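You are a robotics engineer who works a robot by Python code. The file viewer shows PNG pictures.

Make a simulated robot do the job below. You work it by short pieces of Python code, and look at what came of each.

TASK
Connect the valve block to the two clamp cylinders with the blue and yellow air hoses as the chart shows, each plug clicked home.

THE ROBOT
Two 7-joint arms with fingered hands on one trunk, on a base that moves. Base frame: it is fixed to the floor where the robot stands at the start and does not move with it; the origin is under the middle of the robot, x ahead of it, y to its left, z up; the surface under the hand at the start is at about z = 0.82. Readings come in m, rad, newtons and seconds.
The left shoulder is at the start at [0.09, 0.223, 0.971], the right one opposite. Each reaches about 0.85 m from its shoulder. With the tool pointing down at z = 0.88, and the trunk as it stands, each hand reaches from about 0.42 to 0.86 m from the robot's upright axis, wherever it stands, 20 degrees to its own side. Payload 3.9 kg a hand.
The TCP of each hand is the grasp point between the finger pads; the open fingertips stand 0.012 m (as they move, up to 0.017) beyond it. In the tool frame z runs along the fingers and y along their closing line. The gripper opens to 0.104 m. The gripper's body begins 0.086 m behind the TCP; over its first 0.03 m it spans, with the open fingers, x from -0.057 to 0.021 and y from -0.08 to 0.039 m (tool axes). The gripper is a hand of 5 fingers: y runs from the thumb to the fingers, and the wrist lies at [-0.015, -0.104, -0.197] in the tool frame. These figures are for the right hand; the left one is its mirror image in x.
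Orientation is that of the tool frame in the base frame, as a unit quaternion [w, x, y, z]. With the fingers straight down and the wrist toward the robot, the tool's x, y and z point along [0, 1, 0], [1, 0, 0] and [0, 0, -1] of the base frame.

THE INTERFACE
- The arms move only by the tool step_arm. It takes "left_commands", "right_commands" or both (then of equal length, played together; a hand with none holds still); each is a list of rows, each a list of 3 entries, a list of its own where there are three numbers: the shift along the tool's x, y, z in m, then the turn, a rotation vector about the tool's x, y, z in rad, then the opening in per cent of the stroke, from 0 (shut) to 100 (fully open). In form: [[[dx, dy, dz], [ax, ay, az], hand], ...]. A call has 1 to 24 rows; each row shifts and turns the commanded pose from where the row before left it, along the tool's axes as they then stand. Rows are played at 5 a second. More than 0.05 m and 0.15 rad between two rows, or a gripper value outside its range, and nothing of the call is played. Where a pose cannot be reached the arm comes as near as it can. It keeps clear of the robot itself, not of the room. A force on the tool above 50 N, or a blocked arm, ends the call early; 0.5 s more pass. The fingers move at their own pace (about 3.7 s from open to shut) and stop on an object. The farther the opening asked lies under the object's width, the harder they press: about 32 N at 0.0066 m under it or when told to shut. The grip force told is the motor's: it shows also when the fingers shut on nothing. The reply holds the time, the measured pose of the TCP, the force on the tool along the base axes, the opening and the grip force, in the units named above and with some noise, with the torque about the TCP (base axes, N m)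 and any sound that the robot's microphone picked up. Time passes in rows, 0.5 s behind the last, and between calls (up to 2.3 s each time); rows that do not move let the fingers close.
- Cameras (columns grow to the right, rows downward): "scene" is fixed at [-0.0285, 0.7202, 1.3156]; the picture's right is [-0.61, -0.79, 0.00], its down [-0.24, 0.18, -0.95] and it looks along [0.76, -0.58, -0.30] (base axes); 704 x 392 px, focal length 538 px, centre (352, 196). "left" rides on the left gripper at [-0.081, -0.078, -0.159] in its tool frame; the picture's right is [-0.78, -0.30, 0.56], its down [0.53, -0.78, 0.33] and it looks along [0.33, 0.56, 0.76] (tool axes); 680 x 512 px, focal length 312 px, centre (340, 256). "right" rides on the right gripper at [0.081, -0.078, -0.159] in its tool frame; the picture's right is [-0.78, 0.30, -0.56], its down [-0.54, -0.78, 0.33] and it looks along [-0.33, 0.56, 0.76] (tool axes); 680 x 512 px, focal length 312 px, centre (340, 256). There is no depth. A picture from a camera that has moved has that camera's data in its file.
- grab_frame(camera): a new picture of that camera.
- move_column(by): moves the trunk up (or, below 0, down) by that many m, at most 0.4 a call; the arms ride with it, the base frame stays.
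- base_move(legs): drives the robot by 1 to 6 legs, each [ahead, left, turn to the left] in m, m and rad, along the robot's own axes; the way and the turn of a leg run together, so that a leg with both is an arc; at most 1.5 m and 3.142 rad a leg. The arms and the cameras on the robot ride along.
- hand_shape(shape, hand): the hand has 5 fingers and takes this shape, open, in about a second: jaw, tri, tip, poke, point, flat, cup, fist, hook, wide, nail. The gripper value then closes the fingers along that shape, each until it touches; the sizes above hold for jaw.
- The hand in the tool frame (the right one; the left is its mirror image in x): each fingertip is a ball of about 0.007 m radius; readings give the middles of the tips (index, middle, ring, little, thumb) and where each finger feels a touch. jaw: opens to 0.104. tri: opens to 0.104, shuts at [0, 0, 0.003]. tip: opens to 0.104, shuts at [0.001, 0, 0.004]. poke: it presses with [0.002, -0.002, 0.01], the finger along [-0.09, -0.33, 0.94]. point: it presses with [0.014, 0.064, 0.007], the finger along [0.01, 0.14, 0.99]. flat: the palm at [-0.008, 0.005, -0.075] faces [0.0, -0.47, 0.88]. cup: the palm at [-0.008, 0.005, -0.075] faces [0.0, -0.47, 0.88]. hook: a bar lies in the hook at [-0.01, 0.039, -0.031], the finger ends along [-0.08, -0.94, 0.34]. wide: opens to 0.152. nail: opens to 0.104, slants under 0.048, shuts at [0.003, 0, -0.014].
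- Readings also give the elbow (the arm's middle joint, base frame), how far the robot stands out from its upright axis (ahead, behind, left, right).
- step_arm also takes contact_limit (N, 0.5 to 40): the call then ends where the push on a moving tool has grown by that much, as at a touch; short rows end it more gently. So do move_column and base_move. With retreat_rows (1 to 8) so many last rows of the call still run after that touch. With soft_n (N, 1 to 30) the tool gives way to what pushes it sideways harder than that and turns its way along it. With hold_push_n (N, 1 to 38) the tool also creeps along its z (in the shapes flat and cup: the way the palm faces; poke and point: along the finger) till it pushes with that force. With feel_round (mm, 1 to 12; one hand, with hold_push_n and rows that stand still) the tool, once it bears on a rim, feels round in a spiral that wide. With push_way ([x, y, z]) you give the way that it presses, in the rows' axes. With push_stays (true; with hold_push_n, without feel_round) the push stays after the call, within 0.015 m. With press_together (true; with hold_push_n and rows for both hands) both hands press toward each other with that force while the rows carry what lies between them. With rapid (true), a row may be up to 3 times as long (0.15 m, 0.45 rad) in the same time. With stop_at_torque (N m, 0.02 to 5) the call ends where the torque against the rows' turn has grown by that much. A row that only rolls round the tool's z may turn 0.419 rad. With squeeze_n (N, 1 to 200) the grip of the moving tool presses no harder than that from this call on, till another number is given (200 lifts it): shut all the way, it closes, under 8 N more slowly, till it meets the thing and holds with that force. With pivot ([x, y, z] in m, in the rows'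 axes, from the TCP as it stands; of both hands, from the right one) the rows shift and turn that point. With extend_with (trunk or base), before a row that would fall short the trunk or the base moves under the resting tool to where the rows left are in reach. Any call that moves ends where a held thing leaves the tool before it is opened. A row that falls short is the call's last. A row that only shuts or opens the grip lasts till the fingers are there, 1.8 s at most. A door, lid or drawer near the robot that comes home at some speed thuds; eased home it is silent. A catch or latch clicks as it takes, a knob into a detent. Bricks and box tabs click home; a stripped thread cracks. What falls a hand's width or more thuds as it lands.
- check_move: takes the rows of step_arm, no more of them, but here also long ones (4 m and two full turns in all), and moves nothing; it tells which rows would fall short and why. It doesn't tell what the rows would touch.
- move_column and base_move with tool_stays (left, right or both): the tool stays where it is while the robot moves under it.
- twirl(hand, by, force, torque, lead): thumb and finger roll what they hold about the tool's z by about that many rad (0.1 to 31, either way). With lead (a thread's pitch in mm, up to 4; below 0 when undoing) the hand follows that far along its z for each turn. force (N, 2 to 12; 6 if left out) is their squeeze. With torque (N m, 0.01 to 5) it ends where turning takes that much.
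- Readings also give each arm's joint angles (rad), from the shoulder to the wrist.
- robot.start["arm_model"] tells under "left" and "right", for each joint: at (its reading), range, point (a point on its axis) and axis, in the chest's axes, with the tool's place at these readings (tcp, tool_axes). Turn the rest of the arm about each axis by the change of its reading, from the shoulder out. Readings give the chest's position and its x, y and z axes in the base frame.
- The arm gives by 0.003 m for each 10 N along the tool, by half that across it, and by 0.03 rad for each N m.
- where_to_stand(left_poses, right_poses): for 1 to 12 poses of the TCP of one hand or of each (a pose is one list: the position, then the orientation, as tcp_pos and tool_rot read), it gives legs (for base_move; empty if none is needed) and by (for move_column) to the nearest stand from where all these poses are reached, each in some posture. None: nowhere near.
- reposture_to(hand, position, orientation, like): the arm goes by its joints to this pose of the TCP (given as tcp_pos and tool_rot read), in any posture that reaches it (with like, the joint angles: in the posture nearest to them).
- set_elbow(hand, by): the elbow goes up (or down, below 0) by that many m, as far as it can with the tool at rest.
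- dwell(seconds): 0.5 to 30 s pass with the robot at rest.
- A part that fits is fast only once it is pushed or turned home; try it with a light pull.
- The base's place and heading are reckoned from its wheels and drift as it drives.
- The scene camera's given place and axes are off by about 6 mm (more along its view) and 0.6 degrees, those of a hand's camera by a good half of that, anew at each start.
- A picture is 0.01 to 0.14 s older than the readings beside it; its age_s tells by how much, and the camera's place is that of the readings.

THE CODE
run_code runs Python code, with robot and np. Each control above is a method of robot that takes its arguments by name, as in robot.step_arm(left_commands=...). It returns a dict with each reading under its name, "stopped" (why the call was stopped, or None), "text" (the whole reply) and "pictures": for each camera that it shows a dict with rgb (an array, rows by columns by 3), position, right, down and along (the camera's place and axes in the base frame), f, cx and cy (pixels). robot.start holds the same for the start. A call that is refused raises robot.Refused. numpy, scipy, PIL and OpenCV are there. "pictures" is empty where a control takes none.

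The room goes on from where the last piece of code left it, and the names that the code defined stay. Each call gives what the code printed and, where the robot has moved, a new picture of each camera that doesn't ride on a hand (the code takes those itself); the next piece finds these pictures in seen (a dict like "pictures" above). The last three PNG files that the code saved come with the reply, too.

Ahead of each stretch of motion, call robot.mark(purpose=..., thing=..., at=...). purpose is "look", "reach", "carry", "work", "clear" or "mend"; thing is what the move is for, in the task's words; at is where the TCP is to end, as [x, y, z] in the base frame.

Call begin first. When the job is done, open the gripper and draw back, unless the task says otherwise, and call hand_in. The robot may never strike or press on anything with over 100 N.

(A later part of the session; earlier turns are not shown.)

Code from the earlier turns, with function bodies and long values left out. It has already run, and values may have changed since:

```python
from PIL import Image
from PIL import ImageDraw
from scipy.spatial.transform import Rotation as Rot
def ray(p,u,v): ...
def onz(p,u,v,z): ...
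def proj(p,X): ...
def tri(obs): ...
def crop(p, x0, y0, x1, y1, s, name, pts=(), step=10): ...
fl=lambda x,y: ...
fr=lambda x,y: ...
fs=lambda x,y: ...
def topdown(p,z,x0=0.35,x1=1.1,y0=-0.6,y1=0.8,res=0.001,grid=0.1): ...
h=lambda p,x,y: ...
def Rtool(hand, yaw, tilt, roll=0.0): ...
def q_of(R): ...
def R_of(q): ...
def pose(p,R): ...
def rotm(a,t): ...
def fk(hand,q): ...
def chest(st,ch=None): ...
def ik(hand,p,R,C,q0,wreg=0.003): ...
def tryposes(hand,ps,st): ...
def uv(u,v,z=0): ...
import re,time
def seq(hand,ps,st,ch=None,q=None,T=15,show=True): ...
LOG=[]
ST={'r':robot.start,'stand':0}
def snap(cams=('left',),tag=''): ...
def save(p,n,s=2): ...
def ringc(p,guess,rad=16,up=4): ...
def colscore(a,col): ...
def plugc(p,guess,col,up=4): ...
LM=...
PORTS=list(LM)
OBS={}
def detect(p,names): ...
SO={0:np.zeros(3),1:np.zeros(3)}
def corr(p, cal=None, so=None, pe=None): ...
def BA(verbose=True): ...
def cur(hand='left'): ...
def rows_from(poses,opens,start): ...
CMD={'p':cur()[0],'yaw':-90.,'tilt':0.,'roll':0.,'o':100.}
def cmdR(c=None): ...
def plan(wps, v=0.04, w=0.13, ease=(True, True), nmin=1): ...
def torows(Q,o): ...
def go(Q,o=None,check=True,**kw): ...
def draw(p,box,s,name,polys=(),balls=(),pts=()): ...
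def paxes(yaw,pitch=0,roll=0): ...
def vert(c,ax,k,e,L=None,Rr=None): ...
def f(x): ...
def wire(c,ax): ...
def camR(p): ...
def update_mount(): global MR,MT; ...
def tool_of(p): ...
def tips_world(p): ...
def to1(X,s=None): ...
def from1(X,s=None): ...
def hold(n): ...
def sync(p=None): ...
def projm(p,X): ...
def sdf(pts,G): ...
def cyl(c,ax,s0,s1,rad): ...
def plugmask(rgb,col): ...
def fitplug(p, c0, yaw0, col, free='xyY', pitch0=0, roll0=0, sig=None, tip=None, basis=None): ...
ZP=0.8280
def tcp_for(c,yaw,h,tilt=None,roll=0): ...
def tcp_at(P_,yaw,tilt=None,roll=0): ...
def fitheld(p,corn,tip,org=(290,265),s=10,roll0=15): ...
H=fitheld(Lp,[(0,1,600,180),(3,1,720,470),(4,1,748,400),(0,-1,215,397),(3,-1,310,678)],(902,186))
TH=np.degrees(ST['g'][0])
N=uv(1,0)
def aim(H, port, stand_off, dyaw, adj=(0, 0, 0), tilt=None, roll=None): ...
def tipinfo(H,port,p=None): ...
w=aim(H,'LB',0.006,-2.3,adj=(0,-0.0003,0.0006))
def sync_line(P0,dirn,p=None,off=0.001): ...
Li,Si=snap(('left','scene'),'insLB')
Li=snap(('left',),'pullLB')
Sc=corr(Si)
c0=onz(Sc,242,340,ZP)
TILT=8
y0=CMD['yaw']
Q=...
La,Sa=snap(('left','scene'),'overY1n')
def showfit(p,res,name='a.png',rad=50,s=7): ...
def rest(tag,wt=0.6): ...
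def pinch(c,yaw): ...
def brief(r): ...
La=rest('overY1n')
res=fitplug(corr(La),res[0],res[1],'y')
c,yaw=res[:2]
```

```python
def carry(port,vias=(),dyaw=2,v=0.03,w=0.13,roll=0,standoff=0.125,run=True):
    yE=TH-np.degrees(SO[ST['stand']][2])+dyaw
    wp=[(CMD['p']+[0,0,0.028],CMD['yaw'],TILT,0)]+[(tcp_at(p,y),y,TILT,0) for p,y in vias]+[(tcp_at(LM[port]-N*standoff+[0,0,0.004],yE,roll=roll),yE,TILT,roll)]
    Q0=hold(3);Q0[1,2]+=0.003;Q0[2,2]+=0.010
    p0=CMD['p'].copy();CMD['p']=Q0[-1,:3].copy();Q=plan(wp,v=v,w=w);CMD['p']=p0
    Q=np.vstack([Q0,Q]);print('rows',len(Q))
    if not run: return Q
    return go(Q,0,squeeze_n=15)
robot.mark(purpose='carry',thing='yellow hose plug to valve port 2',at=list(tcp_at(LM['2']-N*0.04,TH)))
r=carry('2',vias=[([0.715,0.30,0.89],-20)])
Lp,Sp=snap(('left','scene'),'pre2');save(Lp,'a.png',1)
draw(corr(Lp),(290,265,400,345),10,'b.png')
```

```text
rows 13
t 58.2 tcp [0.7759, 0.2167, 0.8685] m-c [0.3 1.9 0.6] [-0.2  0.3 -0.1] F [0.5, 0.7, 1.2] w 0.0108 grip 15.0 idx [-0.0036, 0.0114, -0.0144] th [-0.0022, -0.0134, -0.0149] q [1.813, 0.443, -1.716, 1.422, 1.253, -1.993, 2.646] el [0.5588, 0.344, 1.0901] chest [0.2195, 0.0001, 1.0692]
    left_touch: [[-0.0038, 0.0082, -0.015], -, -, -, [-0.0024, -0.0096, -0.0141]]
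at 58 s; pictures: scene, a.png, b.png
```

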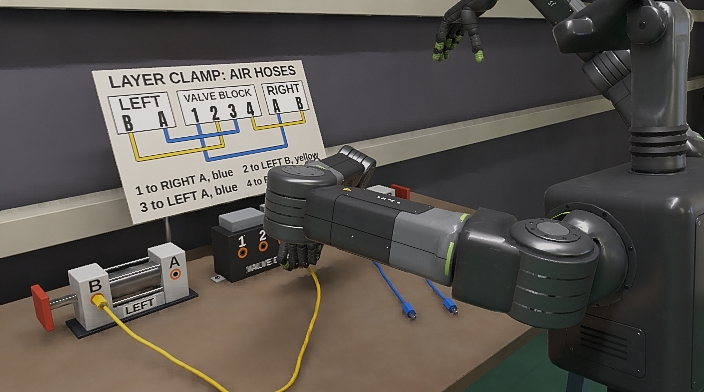

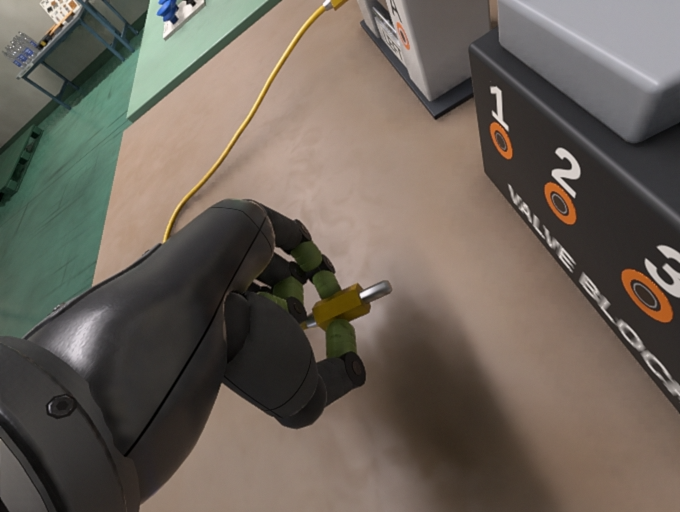

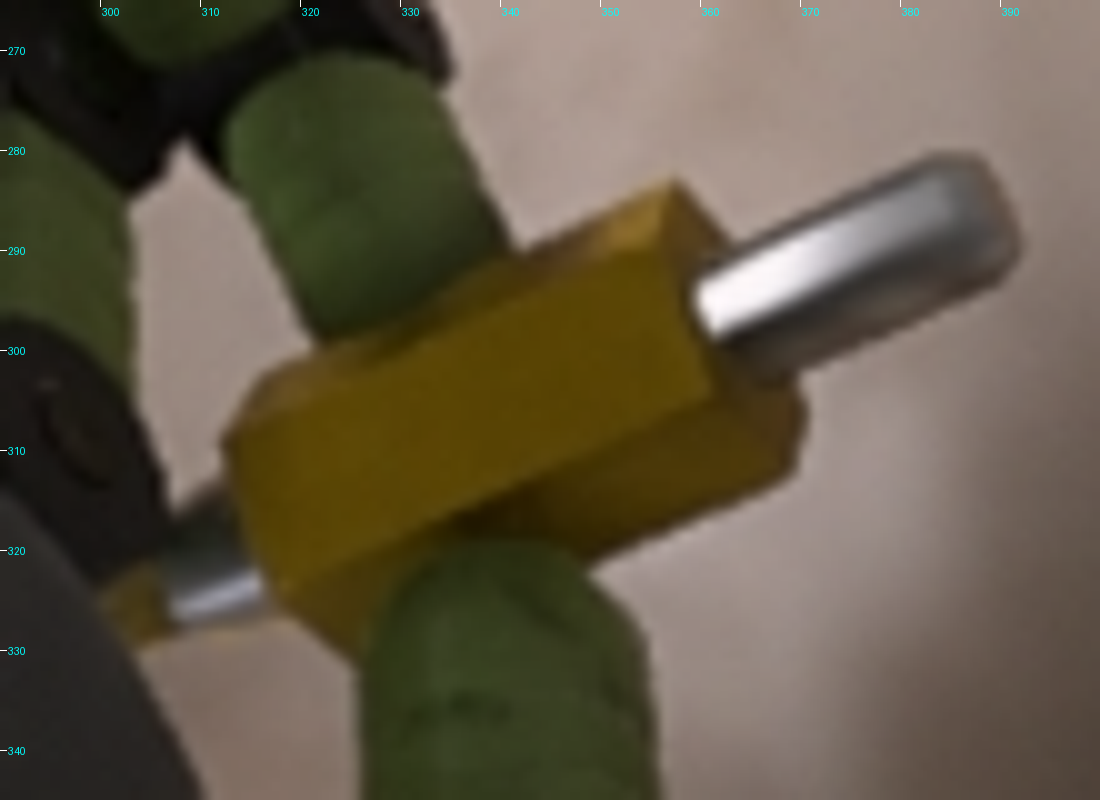

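```python
Lp=rest('pre2');update_mount();detect(corr(Lp),['1','2','3','LA']);BA(False)
TH=np.degrees(ST['g'][0]);N=uv(1,0);V=uv(0,1)
H=fitheld(Lp,[(0,1,677,176),(1,1,655,247),(2,1,712,398),(3,1,795,478),(4,1,808,405),(0,-1,257,378),(1,-1,220,445),(2,-1,268,600)],(987,193))
def portseen(p,port):
    # place of the port by this picture's ray, nearest to the fitted place
    o,d=ray(corr(p),*OBS[(p['id'],port)]);X=o+d*((LM[port]-o)@d);print('seen-fit mm',((X-LM[port])*1e3).round(1));return X
portseen(Lp,'2')
d=LM['2']-H['tip'];print('tip->port u,v,z',d@N,d@V,d[2],LM['2'])
```

```text
cam-cmd mm [ 0.7  1.  -1.3]
35 left {'1': [-1.7, -0.4], '2': [-2.4, -0.5], '3': [-3.6, -0.8], 'LA': [-4.4, -8.6]}
left [ 0.4 -0.6  5.9  5.4  1.1 -1.5] [0.8 0.9 1.1 2.1 2.1 2.3]
right [-2.6  0.3  5.1 -4.5 -1.7  0.8] [2.1 1.8 1.5 3.1 3.  2.6]
scene [  6.6  -7.3 -12.7  -2.5   7.2   1.1] [3.8 3.7 2.3 3.5 3.6 2.6]
stands {1: array([0., 0., 0.]), 0: array([1.2, 0.5, 0.9])} yaw 5.74 [0.9184 0.8784 0.8281] [3.  0.9 1.2 0.8]
rms 0.26 {(7, 'LA'): array([-1.3, -0.2])}
pose err max [0.0005 0.0008 0.0005 0.0106 0.0023 0.001 ]
centre(tool mm), dyaw, pitch, roll [ -8.1  -0.2 -13.2  -4.2   2.8  14.3] sd [0.6 0.6 1.1 0.6 1.1 1.2] tip tool [-37.7  -2.4 -10.6] res 2.7
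seen-fit mm [-0.1  1.9  0.9]
tip->port u,v,z 0.0882802962299961 -0.0014850646999614277 -0.004026483420577653 [0.9003178  0.22564005 0.87842829]
at 58 s; pictures: none, as the robot has not moved
```

```python
OBS.pop((Lp['id'],'LA'));BA(False)
TH=np.degrees(ST['g'][0]);N=uv(1,0);V=uv(0,1)
H=fitheld(Lp,[(0,1,677,176),(1,1,655,247),(2,1,712,398),(3,1,795,478),(4,1,808,405),(0,-1,257,378),(1,-1,220,445),(2,-1,268,600)],(987,193))
portseen(Lp,'2')
d=LM['2']-H['tip'];print('tip->port u,v,z',d@N,d@V,d[2],LM['2'],LM['LB'])
w=aim(H,'2',0.006,-3.5,tilt=7)
Q=np.vstack([plan([w],v=0.025),np.r_[w[0]+N*0.031,w[1:]]])
print(robot.check_move(left_commands=torows(Q,0))['text'])
```

```text
left [ 0.9  0.2  5.   6.3 -2.9 -0.7] [0.8 0.9 1.1 2.3 2.2 2.6]
right [-1.4  0.6  5.1 -3.6 -4.7  1.8] [2.  1.8 1.5 3.2 3.  2.8]
scene [  6.5  -1.9 -12.5   2.4   6.3   1. ] [3.9 3.5 2.3 3.3 3.8 2.5]
stands {1: array([0., 0., 0.]), 0: array([ 0.8, -0.2,  1.3])} yaw 5.6 [0.918  0.8791 0.8283] [3.7 0.9 1.2 0.8]
rms 0.22 {}
pose err max [0.0005 0.0006 0.0005 0.0009 0.0016 0.0009]
centre(tool mm), dyaw, pitch, roll [ -7.7  -0.9 -13.3  -4.2   2.4  14.5] sd [0.5 0.5 1.  0.6 1.  1.2] tip tool [-37.3  -3.  -10.6] res 2.5
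seen-fit mm [-0.   0.1  0. ]
tip->port u,v,z 0.08865523927618932 0.0005119993162906217 -0.0032470562173601003 [0.90019809 0.22674289 0.87914581] [0.86856693 0.56135587 0.87922973]
every row is in reach
left fingertips at the last pose, as now bent (base frame): [[0.89, 0.238, 0.879], [0.874, 0.222, 0.921], [0.858, 0.216, 0.926], [0.846, 0.213, 0.93], [0.892, 0.212, 0.88]]
at 58 s; pictures: scene
```

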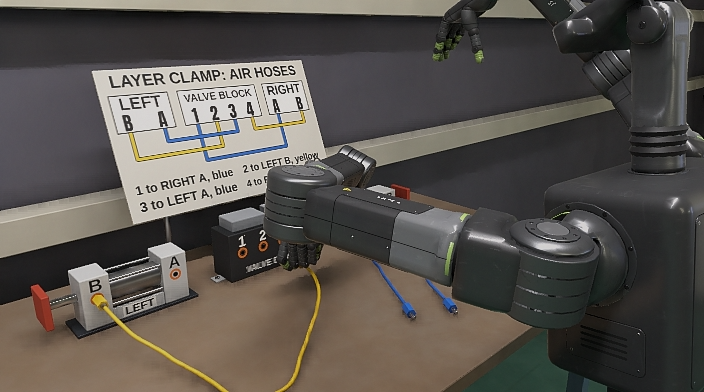

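```python
def depth(H,port,p=None):
    t,R=cur()
    if p is not None: t=(t+tool_of(p)[0])/2
    return (to1(t+R@H['tip_tool'])-LM[port])@N
def insert(H,port,w,thing):
    Ns=rotm([0,0,1],-SO[ST['stand']][2])@N
    r=go(plan([w],v=0.025),0);tipinfo(H,port)
    robot.mark(purpose='work',thing=thing,at=[float(v) for v in w[0]+Ns*0.021])
    P0=CMD['p'].copy();ST['P0']=P0
    r=go(plan([(P0+Ns*0.0125,)+w[1:]],v=0.0025,ease=(False,False)),0,contact_limit=6)
    p=snap(('left',),'ins'+port);tipinfo(H,port,p)
    if r['stopped']:
        sync_line(P0,Ns,p,0.0)
        if depth(H,port,p)<0.0045: print('STOPPED AT THE FACE');return False
    elif np.array(r['left_force'])@Ns<-4.5: print('RESISTS');return False
    r=go(plan([(P0+Ns*0.029,)+w[1:]],v=0.002,ease=(False,False)),0,contact_limit=24,squeeze_n=22)
    p=snap(('left',),'home'+port);tipinfo(H,port,p)
    if r['stopped']: sync_line(P0,Ns,p,0.0)
    if 'snap' not in r['text'] and 'click' not in r['text']: print('NO SNAP');return False
    r=go(plan([(P0+Ns*0.0175,)+w[1:]],v=0.004,ease=(False,False)),0)
    p=snap(('left',),'pull'+port);tipinfo(H,port,p)
    return True
w=aim(H,'2',0.006,-3.7,tilt=7)
ok=insert(H,'2',w,'yellow hose plug into valve port 2');print(ok)
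draw(corr(LOG[-1]),(270,250,410,400),5,'a.png')
```

```text
t 60.0 tcp [0.8596, 0.2243, 0.8638] m-c [ 1.5  1.4 -0.7] [ 0.   0.1 -0.2] F [-0.5, 0.6, 0.4] w 0.0107 grip 14.8 idx [-0.0036, 0.0114, -0.0144] th [-0.0022, -0.0134, -0.0149] q [1.829, 0.216, -1.861, 0.869, 1.288, -1.82, 2.358] el [0.5771, 0.2764, 1.0937] chest [0.2201, -0.0015, 1.0708]
    left_touch: [[-0.0038, 0.0079, -0.015], -, -, -, [-0.0026, -0.0085, -0.0141]]
TIP rel. port (in, left, up) mm [-4.8  0.7 -0.4] force [-0.4  0.6  0.4]
t 61.9 tcp [0.8707, 0.2244, 0.863] m-c [ 0.2  0.3 -1.5] [-0.   0.2  0. ] F [-4.2, 0.5, 0.3] w 0.0104 grip 15.2 idx [-0.0036, 0.0114, -0.0144] th [-0.0022, -0.0134, -0.0149] q [1.812, 0.164, -1.861, 0.744, 1.276, -1.799, 2.293] el [0.5807, 0.2569, 1.0899] chest [0.2183, -0.0014, 1.0697]
    left_touch: [[-0.0036, 0.0075, -0.0153], -, -, -, [-0.001, -0.0088, -0.0136]]
TIP rel. port (in, left, up) mm [ 6.  -0.6 -0.5] force [-4.1  0.9  0.3]
t 64.3 tcp [0.8839, 0.2255, 0.863] m-c [-3.  -0.2 -1.5] [-0.   0.2  0.1] F [-17.5, 0.4, 1.5] w 0.0086 grip 21.9 idx [-0.0032, 0.0115, -0.0134] th [-0.0013, -0.0135, -0.0156] q [1.785, 0.086, -1.862, 0.56, 1.258, -1.77, 2.196] el [0.582, 0.2314, 1.0819] chest [0.2151, 0.0001, 1.0695]
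    left_touch: [[-0.0033, 0.0089, -0.0138], -, -, -, [-0.001, -0.0083, -0.015]]
    heard: snap
TIP rel. port (in, left, up) mm [19.3 -0.5 -0.8] force [-17.4   2.1   1.5]
t 65.2 tcp [0.8809, 0.225, 0.8629] m-c [ 5.4  0.4 -1.6] [ 0.1 -0.  -0.2] F [8.2, 0.6, 0.3] w 0.0086 grip 20.9 idx [-0.0026, 0.0111, -0.0133] th [-0.0019, -0.0135, -0.016] q [1.805, 0.14, -1.852, 0.682, 1.257, -1.787, 2.257] el [0.5844, 0.2487, 1.0869] chest [0.2207, -0.0013, 1.0703]
    left_touch: [[-0.0038, 0.0077, -0.0146], -, -, -, [-0.0012, -0.0095, -0.0149]]
TIP rel. port (in, left, up) mm [16.3 -1.1 -0.9] force [ 8.2 -0.2  0.3]
True
at 65 s; pictures: scene, a.png
```

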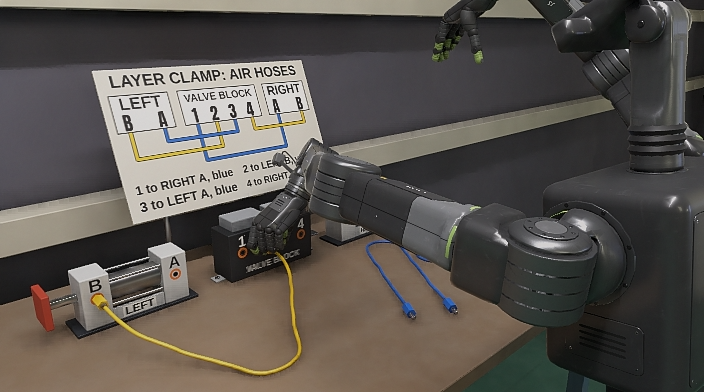

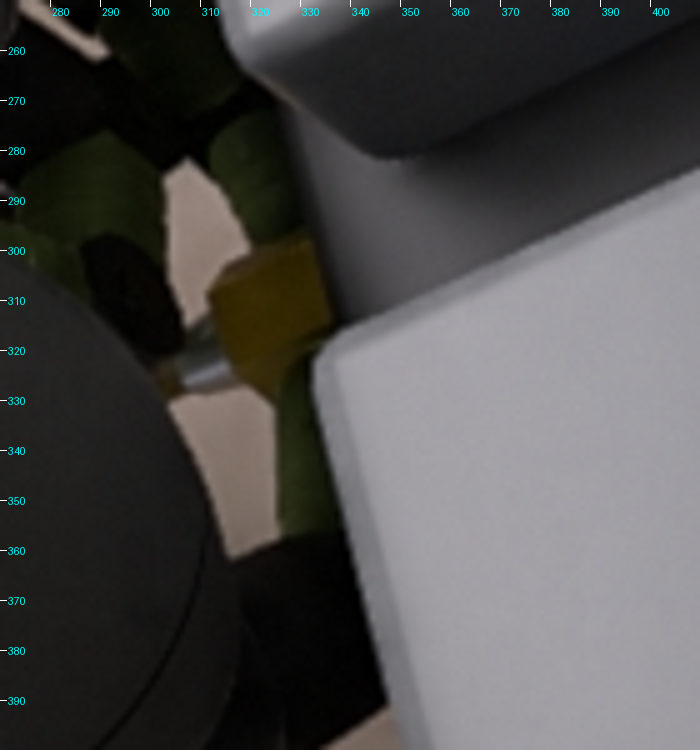

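```python
import os; print(os.cpu_count())
src='''
import numpy as np
def cr(a,b): return np.stack([a[...,1]*b[...,2]-a[...,2]*b[...,1],a[...,2]*b[...,0]-a[...,0]*b[...,2],a[...,0]*b[...,1]-a[...,1]*b[...,0]],-1)
def qm(a,b):
    return np.concatenate([a[...,:1]*b[...,:1]-(a[...,1:]*b[...,1:]).sum(-1,keepdims=True),a[...,:1]*b[...,1:]+b[...,:1]*a[...,1:]+cr(a[...,1:],b[...,1:])],-1)
CJ=np.array([1,-1,-1,-1.])
def qr(q,v):
    t=2*cr(q[...,1:],v);return v+q[...,:1]*t+cr(q[...,1:],t)
def qx(q):
    w,x,y,z=q[...,0],q[...,1],q[...,2],q[...,3];return np.stack([1-2*(y*y+z*z),2*(x*y+w*z),2*(x*z-w*y)],-1)
def qz(a): return np.array([np.cos(a/2),0,0,np.sin(a/2)])
NS=28;TH=np.radians(5.6);NU=np.array([np.cos(TH),np.sin(TH),0]);NV=np.array([-np.sin(TH),np.cos(TH),0])
def ushape(a,b,yaw,Ls=0.295):
    a=np.array(a[:2]);b=np.array(b[:2]);d=-np.array([np.cos(np.radians(yaw)),np.sin(np.radians(yaw))]);r=np.linalg.norm(b-a)/2;e=(b-a)/2/r
    pts=[a+d*0.02]+[(a+b)/2+d*(Ls+r*np.sin(t))-e*r*np.cos(t) for t in np.linspace(0,np.pi,30)]+[b+d*0.02]
    return curve(pts,a-d*0.02,b-d*0.02)
def curve(pts,t0,t1):
    pts=np.array(pts)[:,:2];s=np.r_[0,np.cumsum(np.linalg.norm(np.diff(pts,axis=0),axis=1))];t=np.linspace(0,s[-1],NS+1)
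    X=np.vstack([t0[:2],np.stack([np.interp(t,s,pts[:,k]) for k in(0,1)],1),t1[:2]])
    z=np.full(len(X),0.8232);z[[0,1,-2,-1]]=0.828;z[[2,-3]]=0.826
    return np.c_[X,z]
def frames(X):
    D=np.diff(X,axis=0);a=np.unwrap(np.arctan2(D[:,1],D[:,0]));return np.stack([np.cos(a/2),0*a,0*a,np.sin(a/2)],1)
class Sim:
    def __init__(s,Xs,EI=2e-3,mu=0.5,mp=0.3,rest=1.0,GJ=0.8):
        s.X=np.array(Xs);s.Q=np.array([frames(X) for X in Xs]);s.l=np.linalg.norm(np.diff(s.X,axis=1),axis=-1)[...,None]
        s.V=np.zeros_like(s.X);s.W=np.zeros(s.Q.shape[:2]+(3,));s.EI=EI;s.mu=mu;s.B=np.array([GJ,1,1])*EI
        s.m=np.full((NS+3,1),0.024);s.m[[0,1,-2,-1]]=mp/2;s.m[[1,-2]]+=0.012
        s.r=np.full(NS+3,0.003);s.r[[0,1,-2,-1]]=0.008
        s.I=np.full((NS+2,1),0.024**3*0.5);s.I[[0,-1]]*=4
        s.k0=rest*2*qm(s.Q[:,:-1]*CJ,s.Q[:,1:])[...,1:];s.fix={};s.dt=1e-3;s.n=0;s.fmax=0
        s.rs=np.tile(np.r_[0.008,np.full(NS,0.003),0.008],len(Xs))
    def pose(s,h,e):
        a,b=(s.X[h,0],s.X[h,1]) if e==0 else (s.X[h,-1],s.X[h,-2]);d=a-b
        return (a+b)/2,np.degrees(np.arctan2(d[1],d[0]))
    def pairs(s):
        M=((s.X[:,1:]+s.X[:,:-1])/2).reshape(-1,3);D=np.linalg.norm(M[:,None]-M,axis=-1);i,j=np.nonzero(np.triu(D<0.05,1));n=NS+2
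        ok=(i//n!=j//n)|(j-i>3);i,j=i[ok],j[ok];s.pi=i+i//n;s.pj=j+j//n;s.pr=s.rs[i]+s.rs[j]
    def step(s):
        dt=s.dt;X,V,Q,W=s.X,s.V,s.Q,s.W
        if s.n%20==0: s.pairs()
        s.n+=1
        D=X[:,1:]-X[:,:-1];t=qx(Q);nf=5000*(D-t*s.l)+2.0*(V[:,1:]-V[:,:-1]-cr(W,t*s.l))
        F=np.zeros_like(X);F[:,:-1]+=nf;F[:,1:]-=nf;T=cr(t*s.l,nf)
        k=2*qm(Q[:,:-1]*CJ,Q[:,1:])[...,1:];Qm=Q[:,:-1]+Q[:,1:];Qm/=np.linalg.norm(Qm,axis=-1,keepdims=True)
        M=qr(Qm,s.B*(k-s.k0)/0.024)+1e-3*(W[:,1:]-W[:,:-1]);T[:,:-1]+=M;T[:,1:]-=M
        F[...,2]-=9.81*s.m[:,0];F-=3*s.m*V
        if len(s.pi):
            Xf=X.reshape(-1,3);Vf=V.reshape(-1,3);Ff=F.reshape(-1,3);i,j=s.pi,s.pj
            d1=Xf[i+1]-Xf[i];d2=Xf[j+1]-Xf[j];r=Xf[i]-Xf[j];a=(d1*d1).sum(1);e=(d2*d2).sum(1);b=(d1*d2).sum(1);c=(d1*r).sum(1);f=(d2*r).sum(1)
            u=np.clip((b*f-c*e)/(a*e-b*b+1e-12),0,1);w=np.clip((b*u+f)/e,0,1);u=np.clip((b*w-c)/a,0,1)
            g=r+d1*u[:,None]-d2*w[:,None];dist=np.linalg.norm(g,axis=1)+1e-9;h=np.nonzero(dist<s.pr)[0]
            if len(h):
                i,j,u,w=i[h],j[h],u[h,None],w[h,None];nn=g[h]/dist[h,None];fn=3000*(s.pr[h]-dist[h])[:,None]
                vr=Vf[i]*(1-u)+Vf[i+1]*u-Vf[j]*(1-w)-Vf[j+1]*w;vn=(vr*nn).sum(1,keepdims=True);vt=vr-vn*nn
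                fc=nn*np.maximum(fn-3*vn,0)-vt*np.minimum(6,s.mu*fn/(np.linalg.norm(vt,axis=1,keepdims=True)+1e-9))
                np.add.at(Ff,np.r_[i,i+1,j,j+1],np.vstack([fc*(1-u),fc*u,-fc*(1-w),-fc*w]))
        uu=X@NU-0.918+s.r
        if uu.max()>0:
            vv=X@NV;ins=(uu>0)&(uu<0.02)&(X[...,2]<0.925)&(((vv>0.007)&(vv<0.217))|((vv>0.3)&(vv<0.51))|((vv>-0.285)&(vv<-0.07)));F-=(ins*uu*3000)[...,None]*NU
        V+=dt*F/s.m
        need=np.maximum((0.82+s.r-X[...,2])/dt-V[...,2],0);V[...,2]+=need;sp=np.linalg.norm(V[...,:2],axis=-1)+1e-12;V[...,:2]*=np.maximum(0,1-s.mu*need/sp)[...,None]
        W+=dt*T/s.I;W*=0.997
        for e,nd in((0,[0,1]),(-1,[-1,-2])):
            lim=(need[:,nd]*s.m[nd,0]).sum(1)*0.004/s.I[e,0];wr=(W[:,e]*t[:,e]).sum(1);W[:,e]-=t[:,e]*np.clip(wr,-lim,lim)[:,None]
        X+=dt*V;Q+=0.5*dt*qm(np.concatenate([0*W[...,:1],W],-1),Q);Q/=np.linalg.norm(Q,axis=-1,keepdims=True)
        for (h,e),(c,q) in s.fix.items():
            a=qx(q)*0.02;nd=[0,1] if e==0 else [-2,-1];Xn=np.array([c-a,c+a]);V[h,nd]=V[h,nd]+(Xn-X[h,nd])/dt;X[h,nd]=Xn;Q[h,e]=q;W[h,e]=0
        if s.n%20==0: s.fmax=max(s.fmax,np.linalg.norm(nf[:,1:-1],axis=-1).max())
    def run(s,T):
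        for _ in range(int(T/s.dt)): s.step()
    def carry(s,h,e,path,dtrow=0.2,settle=0.3):
        # path: rows of (x,y,z,turn in deg since the grasp)
        c0,y0=s.pose(h,e);q0=s.Q[h,e].copy();K=np.vstack([np.r_[c0,0],path]);n=int(dtrow/s.dt);fr=[]
        for a,b in zip(K[:-1],K[1:]):
            for i in range(n):
                p=a+(b-a)*(i+1)/n;s.fix[(h,e)]=(p[:3],qm(qz(np.radians(p[3])),q0));s.step()
            fr.append(s.X.copy())
        s.run(settle);fr.append(s.X.copy());return fr
'''
open('rod.py','w').write(src)
import sys,importlib,copy;sys.path.insert(0,os.getcwd());import rod;importlib.reload(rod)
def simpath(c0,y0,wps,v=0.03,w=0.13):
    sv=dict(CMD);CMD.update(p=np.array(c0),yaw=y0,tilt=0,roll=0)
    Q=plan([(np.array(p,float),y,0,0) for p,y in wps],v=v,w=w);CMD.update(sv);Q[:,3]-=y0;return Q[:,:4]
seat=lambda port:LM[port]-N*0.0145
def simY1(**kw):
    S=rod.Sim([rod.ushape(LM['Y1f'],LM['Y1n'],-110.4)],**kw);S.run(0.1);c0,y0=S.pose(0,0)
    p1=simpath(c0,y0,[(c0+[0,0,0.03],y0),([0.715,0.29,0.915],-60),([0.715,0.46,0.915],-10),(LM['LB']-N*0.122+[0,0,0.004],TH)])
    p2=np.array([np.r_[LM['LB']-N*d,TH-y0] for d in(0.1,0.07,0.045,0.03,0.0145)])
    S.carry(0,0,np.vstack([p1,p2]));return S
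t0=time.time()
for kw in [dict(EI=2e-3,mu=0.5,mp=0.3),dict(EI=4e-3,mu=0.3,mp=0.15)]:
    S=simY1(**kw);print(kw,S.pose(0,-1),time.time()-t0)
```

```text
2
{'EI': 0.002, 'mu': 0.5, 'mp': 0.3} (array([0.65047301, 0.22526989, 0.828     ]), np.float64(-110.39999999999998)) 1.2836217880249023
{'EI': 0.004, 'mu': 0.3, 'mp': 0.15} (array([0.65046461, 0.22524731, 0.828     ]), np.float64(-110.40000000000008)) 2.5836167335510254
at 65 s; pictures: none, as the robot has not moved
```

```python
def top(frs,name,cols=None,extra=()):
    W_,H_=1150,600;im=Image.new('RGB',(W_,H_),(150,125,105));d=ImageDraw.Draw(im,'RGBA')
    f=lambda X:((0.72-X[1])*900,(1.0-X[0])*900)
    d.line([f(uv(0.41,0.7)),f(uv(0.41,-0.53)),f(uv(1.0,-0.53))],fill=(0,0,0),width=2)
    for a_,b_ in((0.007,0.217),(0.3,0.51),(-0.285,-0.07)): d.line([f(uv(0.918,a_)),f(uv(0.918,b_))],fill=(30,30,30),width=4)
    for n in PORTS: d.text(tuple(np.array(f(LM[n]))+[-4,-16]),n,fill=(255,255,255))
    for x in np.arange(0.4,1,0.1): d.line([f([x,1]),f([x,-1])],fill=(255,255,255,40));d.text(f([x,0.72]),'%.1f'%x)
    for y in np.arange(-0.5,0.71,0.1): d.line([f([0,y]),f([1,y])],fill=(255,255,255,40));d.text(f([1,y]),'%.1f'%y)
    for i,X in enumerate(frs):
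        last=i==len(frs)-1
        segs=[((Xh[j,2]+Xh[j+1,2]),h,j) for h,Xh in enumerate(X) for j in range(len(Xh)-1)]
        for _,h,j in sorted(segs):
            col=(250,210,30) if (cols or 'y')[h]=='y' else (30,90,240)
            d.line([f(X[h][j]),f(X[h][j+1])],fill=col+((255,) if last else (110,)),width=(13 if last else 5) if j in(0,len(X[h])-2) else (5 if last else 1))
    im.save(name)
out=[]
for EI in (4e-3,1e-2,2.5e-2):
    for mu in (0.1,0.3):
        for mp in (0.1,0.3):
            S=simY1(EI=EI,mu=mu,mp=mp);c_,y_=S.pose(0,-1);print(EI,mu,mp,c_.round(3),round(y_),'minx',S.X[0,:,0].min().round(2))
```

```text
0.004 0.1 0.1 [0.722 0.456 0.828] -105 minx 0.72
0.004 0.1 0.3 [0.708 0.379 0.828] -111 minx 0.7
0.004 0.3 0.1 [0.65  0.225 0.828] -110 minx 0.64
0.004 0.3 0.3 [0.65  0.225 0.828] -110 minx 0.64
0.01 0.1 0.1 [0.698 0.387 0.828] -54 minx 0.53
0.01 0.1 0.3 [0.686 0.398 0.828] -55 minx 0.53
0.01 0.3 0.1 [0.66  0.25  0.828] -110 minx 0.65
0.01 0.3 0.3 [0.651 0.228 0.828] -111 minx 0.64
0.025 0.1 0.1 [0.707 0.303 0.829] -56 minx 0.51
0.025 0.1 0.3 [0.665 0.3   0.828] -65 minx 0.51
0.025 0.3 0.1 [0.686 0.389 0.829] -55 minx 0.52
0.025 0.3 0.3 [0.678 0.404 0.828] -52 minx 0.52
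at 65 s; pictures: none, as the robot has not moved
```

```python
def inspath(port,y0): return np.array([np.r_[LM[port]-N*d,TH-y0] for d in(0.1,0.07,0.045,0.03,0.0145)])
def simcarry(S,h,e,port,vias,y0=None,**kw):
    c0,yy=S.pose(h,e)
    y0=(yy+270)%360-270 if y0 is None else y0+((yy-y0+180)%360-180)
    p1=simpath(c0,y0,[(c0+[0,0,0.03],y0)]+list(vias)+[(LM[port]-N*0.122+[0,0,0.004],TH)],**kw)
    S.fmax=0;return S.carry(h,e,np.vstack([p1,inspath(port,y0)]))
Sn=snap(('scene',),'Y1done');Sc=corr(Sn);polys=[]
for kw in [dict(EI=0.01,mu=0.1,mp=0.3),dict(EI=0.025,mu=0.27,mp=0.3)]:
    S=simY1(**kw);simcarry(S,0,-1,'2',[([0.715,0.30,0.89],-20)]);polys.append(S.X[0].copy());print(S.X[0,:12,2].round(3))
draw(Sc,(60,230,360,392),4,'a.png',polys=polys)
```

```text
[0.879 0.879 0.874 0.866 0.856 0.847 0.839 0.832 0.827 0.824 0.823 0.823]
[0.879 0.879 0.875 0.87  0.863 0.855 0.848 0.842 0.836 0.831 0.828 0.825]
at 65 s; pictures: a.png
```

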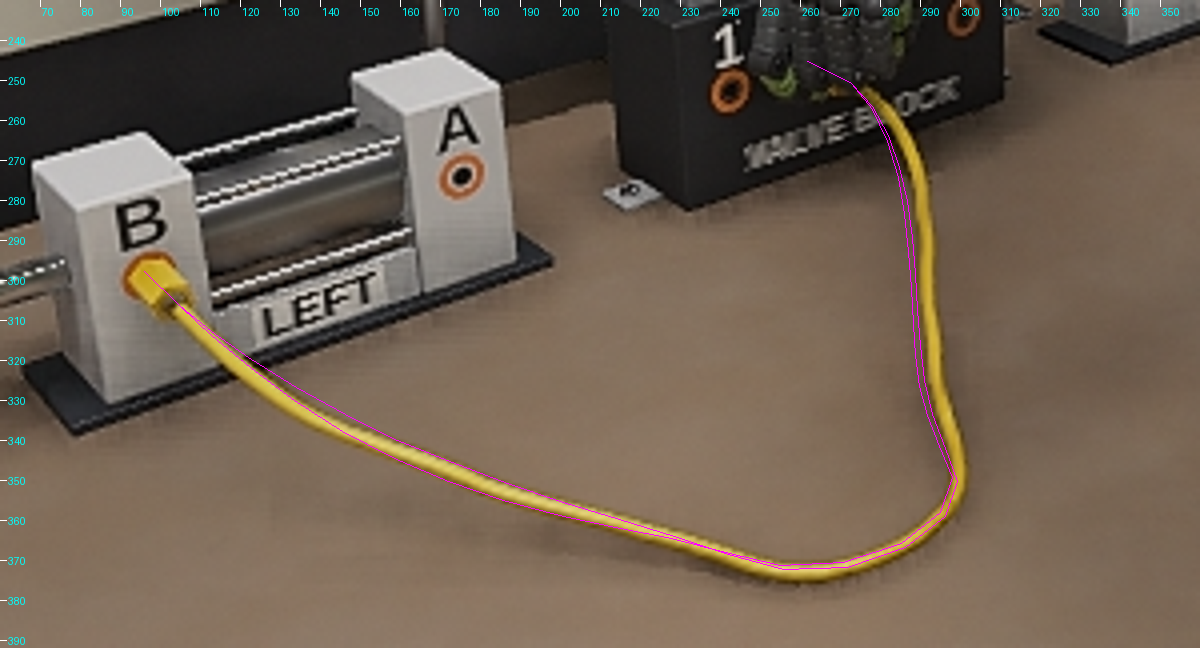

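```python
LM['B2n']=np.array([0.573,-0.379,0.828])
def world(**kw):
    Xs=[rod.ushape(LM['Y1f'],LM['Y1n'],-110.4),rod.ushape(LM['B1r'],LM['B1l'],155.5),rod.ushape(LM['Y2l'],LM['Y2r'],159.4),rod.ushape(LM['B2f'],LM['B2n'],-115.7)]
    def over(A,ia,B,ib):
        for i in ia:
            d=np.linalg.norm(B[ib][:,:2]-A[i,:2],axis=1).min();A[i,2]=max(A[i,2],0.8232+0.0068*np.clip(1.6-d/0.05,0,1))
    over(Xs[3],range(2,15),Xs[2],list(range(31)));over(Xs[2],range(2,29),Xs[3],list(range(17,31)))
    S=rod.Sim(Xs,**kw);Y=simY1(**kw);simcarry(Y,0,-1,'2',[([0.715,0.30,0.89],-20)])
    S.X[0]=Y.X[0];S.Q[0]=Y.Q[0];S.fix=dict(Y.fix);S.run(0.3);return S
W0=world(EI=0.011,mu=0.11,mp=0.3)
def stack(names,out):
    ims=[Image.open(n) for n in names];im=Image.new('RGB',(ims[0].width,sum(i.height for i in ims)));y=0
    for i in ims: im.paste(i,(0,y));y+=i.height
    im.resize((int(im.width*0.75),int(im.height*0.75)),Image.LANCZOS).save(out)
opts={'A':(0,'LA',[([0.58,0.04,0.93],-140),([0.66,0.22,0.96],-60)]),
'B':(-1,'LA',[([0.60,0.2,0.93],-150),([0.66,0.33,0.96],-70)]),
'C':(0,'3',[([0.56,0.0,0.92],-130),([0.66,0.05,0.94],-50)])}
t0=time.time();RS={}
for k,(e,port,vias) in opts.items():
    S=copy.deepcopy(W0);fr=simcarry(S,1,e,port,vias);RS[k]=S;top(fr[3::4]+fr[-1:],k+'_.png','ybyb');print(k,S.pose(1,-1-e),S.fmax,time.time()-t0)
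stack([k+'_.png' for k in opts],'a.png')
for k in opts: os.remove(k+'_.png')
```

```text
A (array([0.57957244, 0.11569219, 0.828     ]), np.float64(-124.46953098333616)) 2.8796015791543454 3.854707717895508
B (array([0.55183417, 0.05544821, 0.828     ]), np.float64(-120.17061783215125)) 2.6435806560025306 7.693673849105835
C (array([0.55243032, 0.10436501, 0.828     ]), np.float64(-107.99377373321374)) 2.1934919507772888 11.543591499328613
at 65 s; pictures: a.png
```

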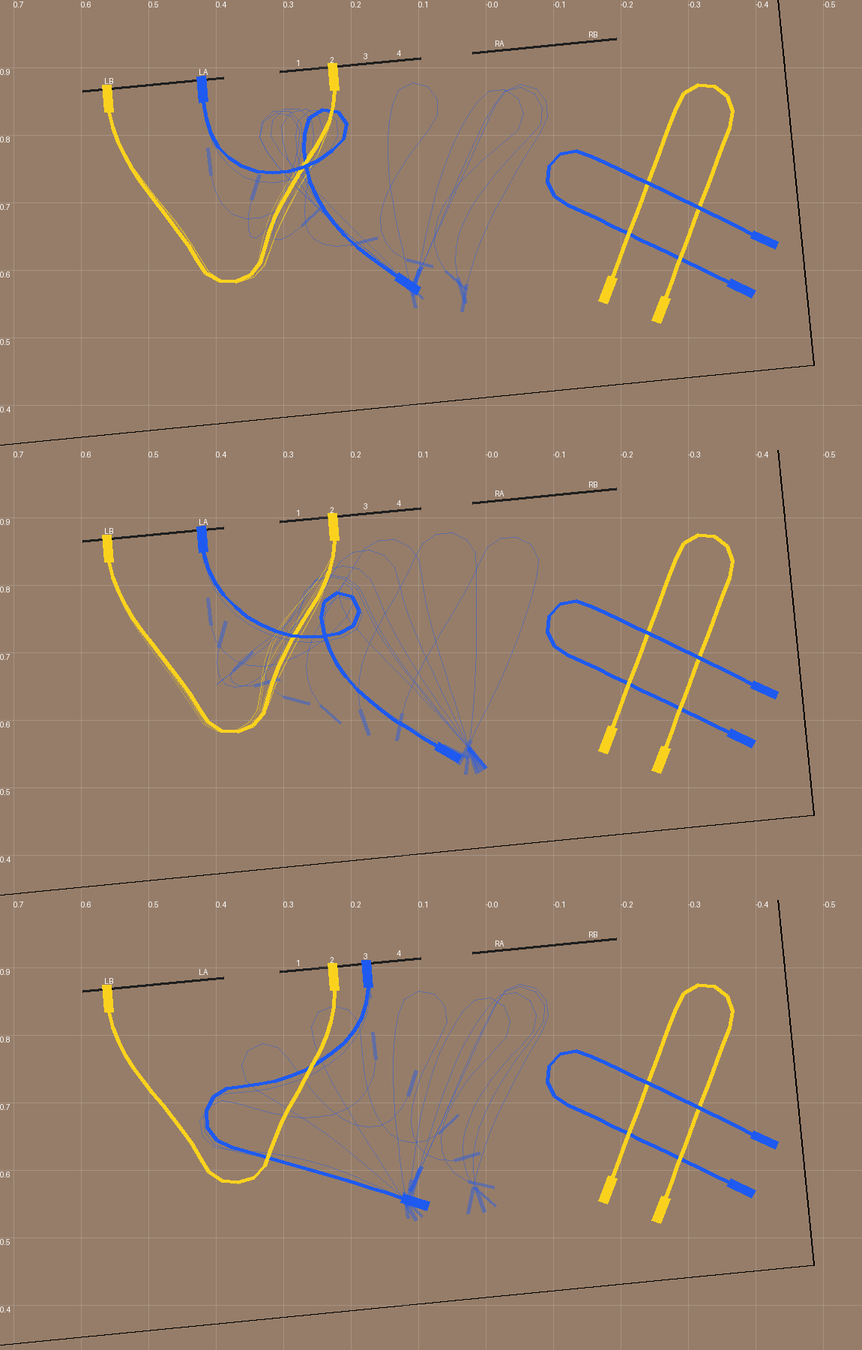

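```python
def grid(ims,out,nc=2,sc=0.62):
    w_,h_=ims[0].size;nr=(len(ims)+nc-1)//nc;im=Image.new('RGB',(w_*nc,h_*nr))
    for i,a_ in enumerate(ims): im.paste(a_,((i%nc)*w_,(i//nc)*h_))
    im.resize((int(im.width*sc),int(im.height*sc)),Image.LANCZOS).save(out)
def topim(fr,box=(60,50,900,560)):
    top(fr[3::4]+fr[-1:],'/tmp/t.jpg','ybyb');return Image.open('/tmp/t.jpg').crop(box).copy()
opts={'A':[([0.58,0.04,0.93],-140),([0.66,0.22,0.96],-60)],
'D':[([0.60,0.12,1.0],-180),([0.62,0.30,1.02],-100)],
'E':[([0.56,0.15,0.95],-190),([0.55,0.36,0.95],-120),([0.63,0.42,0.92],-50)],
'F':[([0.62,0.03,1.04],-160),([0.70,0.2,1.08],-70)]}
ims=[]
for k,vias in opts.items():
    S=copy.deepcopy(W0);fr=simcarry(S,1,0,'LA',vias);ims.append(topim(fr));print(k,S.pose(1,-1),S.fmax)
    fr=simcarry(S,1,-1,'3',[([0.66,0.13,0.92],-50)]);ims.append(topim(fr));RS[k]=S
grid(ims,'a.png')
```

```text
A (array([0.57957244, 0.11569219, 0.828     ]), np.float64(-124.46953098333616)) 2.8796015791543454
D (array([0.55010627, 0.12373931, 0.828     ]), np.float64(-129.5937578582148)) 3.063209038788927
E (array([0.51418815, 0.15459765, 0.828     ]), np.float64(-137.68046394224956)) 4.879727073002529
F (array([0.54937245, 0.10460671, 0.828     ]), np.float64(-127.99564557152958)) 3.2155519672942647
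at 65 s; pictures: a.png
```

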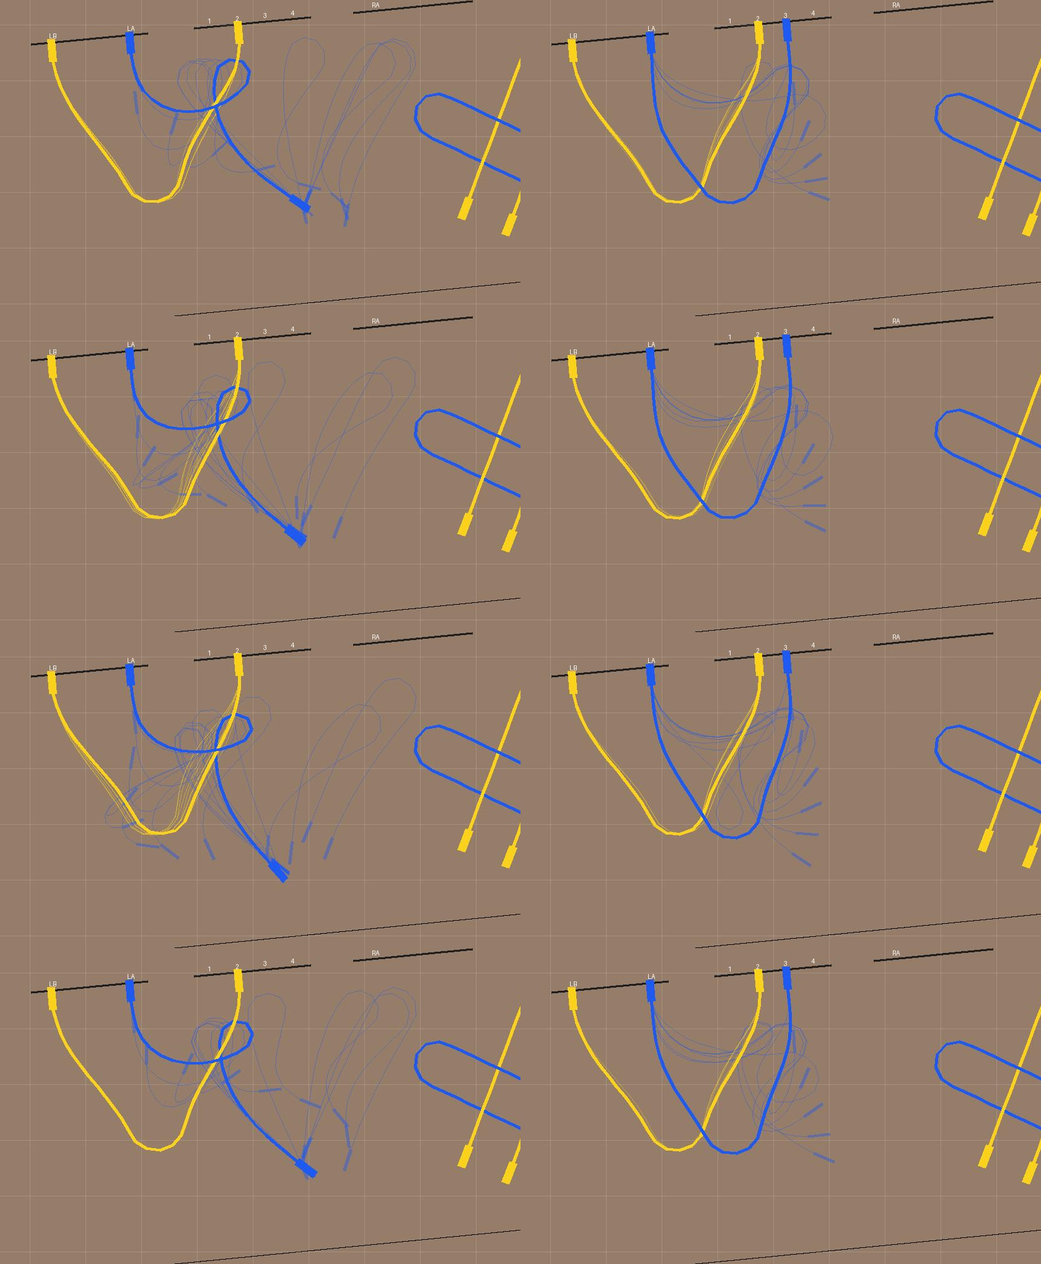

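```python
def release(thing,relax=0.003):
    Ns=rotm([0,0,1],-SO[ST['stand']][2])@N
    robot.mark(purpose='clear',thing=thing,at=[float(v) for v in CMD['p']-Ns*0.02+[0,0,0.04]])
    Q=hold(2);Q[:,:3]+=Ns*relax
    return go(Q,[0,28],check=False)
c,yaw=LM['B1r'].copy(),-204.5
r=release('yellow hose plug in valve port 2',0.004)
robot.mark(purpose='reach',thing='blue hose plug',at=[float(v) for v in tcp_for(c,yaw,0.007)])
y0=CMD['yaw']
Q=plan([(CMD['p']-N*0.014+[0,0,0.022],y0-2,7,0),(CMD['p']-N*0.07+[0,-0.01,0.055],y0-22,8,0),(tcp_for(c,-165,0.085)-paxes(-165)[0]*0.015,-165,TILT,0)],v=0.035,w=0.149);print(len(Q))
r=go(Q,28)
La,Sa=snap(('left','scene'),'overB1r')
res=fitplug(corr(La),c,yaw,'b');print(res)
showfit(La,res)
```

```text
t 66.9 tcp [0.8807, 0.2246, 0.8636] m-c [ 1.2 -0.4 -0.9] [0.1 0.3 0. ] F [0.1, 0.3, 0.4] w 0.0303 grip 0.0 idx [-0.0015, 0.0218, -0.0144] th [-0.0018, -0.0228, -0.0145] q [1.799, 0.127, -1.852, 0.656, 1.257, -1.787, 2.243] el [0.5805, 0.2442, 1.0847] chest [0.2191, -0.0019, 1.07]
23
t 72.0 tcp [0.5732, 0.0353, 0.8918] m-c [ 1.2 -0.1  1.5] [-0.1  0.4 -0.3] F [0.7, -0.1, -0.5] w 0.0296 grip 0.1 idx [-0.0015, 0.0218, -0.0144] th [-0.0017, -0.022, -0.0152] q [1.909, 0.773, -1.712, 2.136, 1.803, -0.843, 0.035] el [0.5001, 0.4375, 1.1067] chest [0.2182, -0.001, 1.0695]
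(array([0.55297412, 0.03089058, 0.82839478]), np.float64(-204.6799562013429), np.float64(0.0), np.float64(0.0), 0.05781517939705387, np.float64(0.20960819579540887))
at 72 s; pictures: scene, a.png
```

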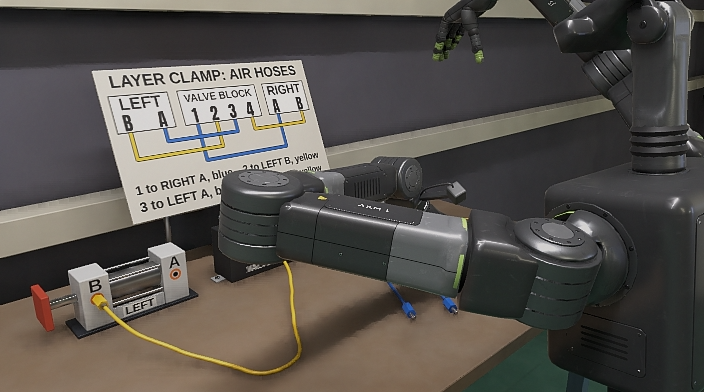

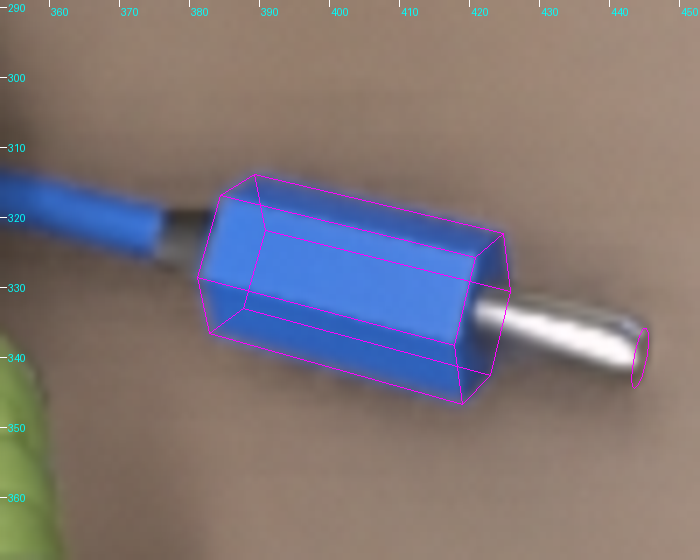

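```python
La=rest('overB1r')
res=fitplug(corr(La),res[0],res[1],'b');print(res[:2])
c,yaw=res[:2];c=0.7*c+0.3*LM['B1r']
Ln=pinch(c,yaw)
```

```text
cam-cmd mm [ 0.6 -1.5  0.9]
(array([0.55296803, 0.03089039, 0.82839478]), np.float64(-204.68179375750407))
t 74.2 tcp [0.557, 0.0298, 0.815] m-c [-0.   0.9  0.2] [-0.2  0.3  0. ] F [0.1, 0.7, -0.5] w 0.0296 grip 0.1 idx [-0.0015, 0.0218, -0.0144] th [-0.0017, -0.022, -0.0152] q [1.656, 0.6, -1.665, 1.888, 2.049, -1.082, -0.833] el [0.5355, 0.3904, 1.042] chest [0.2191, -0.0005, 1.0694]
t 75.2 tcp [0.5572, 0.0287, 0.8134] m-c [ 0.2 -0.2 -1.4] [-0.2  0.2  0.2] F [0.9, -0.1, 4.0] w 0.0297 grip 0.1 idx [-0.0015, 0.0218, -0.0144] th [-0.0026, -0.0234, -0.0155] q [1.651, 0.602, -1.665, 1.888, 2.044, -1.079, -0.833] el [0.5369, 0.3908, 1.041] chest [0.2188, -0.0004, 1.0695]
    left_touch: [[-0.0009, 0.0211, -0.0065], -, -, -, [0.003, -0.0254, -0.0081]]
t 76.9 tcp [0.5577, 0.0296, 0.8129] m-c [ 0.7  0.7 -1.9] [-0.2  0.2  0.2] F [0.5, 0.6, 3.4] w 0.0127 grip 5.3 idx [-0.0038, 0.0128, -0.0145] th [-0.0026, -0.0153, -0.015] q [1.651, 0.602, -1.665, 1.887, 2.044, -1.08, -0.834] el [0.5369, 0.3908, 1.041] chest [0.219, -0.0004, 1.0695]
    left_touch: [[-0.0044, 0.0089, -0.0137], -, -, -, [-0.0024, -0.0111, -0.0131]]
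at 77 s; pictures: scene, a.png
```

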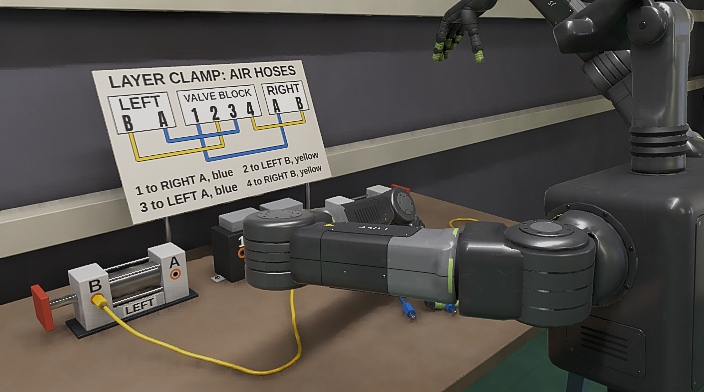

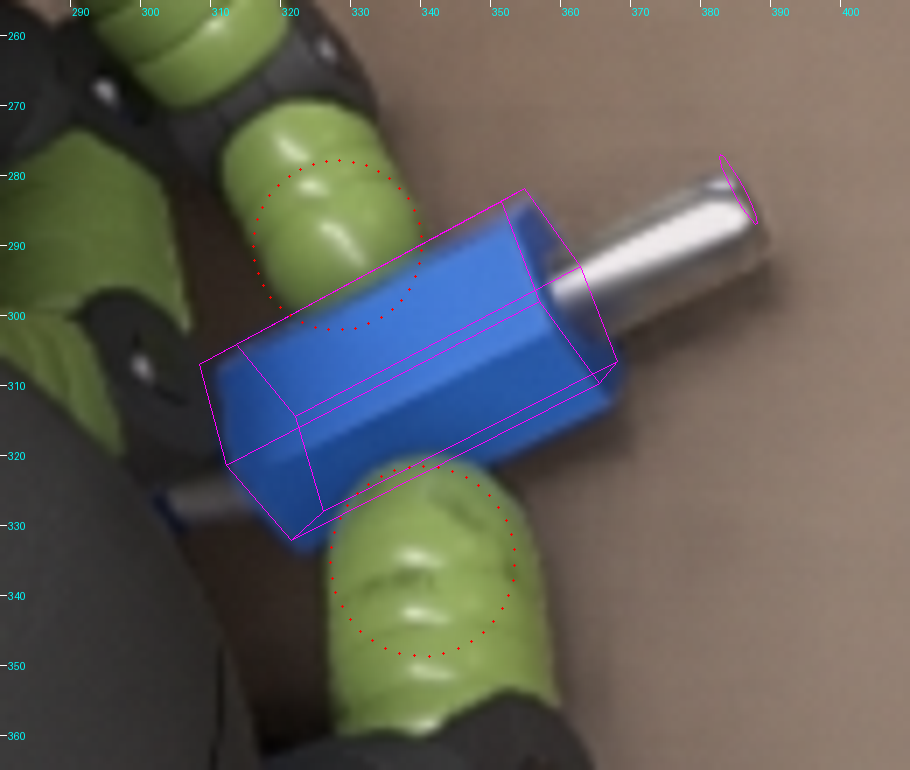

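```python
def liftplan(wps,v=0.03,w=0.14):
    Q0=hold(3);Q0[1,2]+=0.003;Q0[2,2]+=0.010
    p0=CMD['p'].copy();wp=[(p0+[0,0,0.028],CMD['yaw'],TILT,0)]+[(tcp_at(p,y),y,TILT,0) for p,y in wps]
    CMD['p']=Q0[-1,:3].copy();Q=plan(wp,v=v,w=w);CMD['p']=p0
    return np.vstack([Q0,Q])
def standoff(port,dyaw=3.5,d=0.125): return (LM[port]-N*d+[0,0,0.004],TH-np.degrees(SO[ST['stand']][2])+dyaw)
def pathplan(wps,**kw): return plan([(tcp_at(p,y),y,TILT,0) for p,y in wps],**kw)
robot.mark(purpose='carry',thing='blue hose plug to LEFT A',at=[float(v) for v in tcp_at(LM['LA']-N*0.04,TH)])
Q=liftplan([([0.58,0.04,0.93],-140),([0.645,0.19,0.96],-72)]);print(len(Q))
r=go(Q,0,squeeze_n=15)
Sm=snap(('scene',),'mid');crop(Sm,40,200,500,392,2,'c.png',step=50)
assert not r['stopped']
r=go(pathplan([([0.71,0.36,0.92],-15),standoff('LA')],v=0.03,w=0.14),0)
Lp,Sp=snap(('left','scene'),'preLA');save(Lp,'a.png',1)
draw(corr(Lp),(290,265,400,345),10,'b.png')
```

```text
23
t 82.6 tcp [0.6465, 0.1932, 0.943] m-c [ 1.2  2.4 -1.8] [-0.4  0.  -0.2] F [0.0, 0.7, 0.3] w 0.0102 grip 14.7 idx [-0.0029, 0.0123, -0.0143] th [-0.0026, -0.0137, -0.0164] q [2.215, 0.997, -1.836, 2.332, 1.21, -1.421, 1.723] el [0.4318, 0.4858, 1.1518] chest [0.2178, -0.0007, 1.0686]
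    left_touch: [[-0.0035, 0.0083, -0.0144], -, -, -, [-0.003, -0.0081, -0.0139]]
t 86.0 tcp [0.7556, 0.41, 0.8655] m-c [-1.5  0.4 -2.5] [-0.1  0.3  0.2] F [-0.4, 0.1, -0.2] w 0.0101 grip 14.9 idx [-0.0027, 0.0129, -0.013] th [-0.0026, -0.0137, -0.0164] q [1.995, 0.857, -1.998, 1.538, 1.227, -1.749, 2.41] el [0.4785, 0.4562, 1.1208] chest [0.2173, -0.001, 1.0708]
    left_touch: [[-0.0034, 0.0082, -0.015], -, -, -, [-0.003, -0.0088, -0.0135]]
at 86 s; pictures: scene, c.png, a.png, b.png
```

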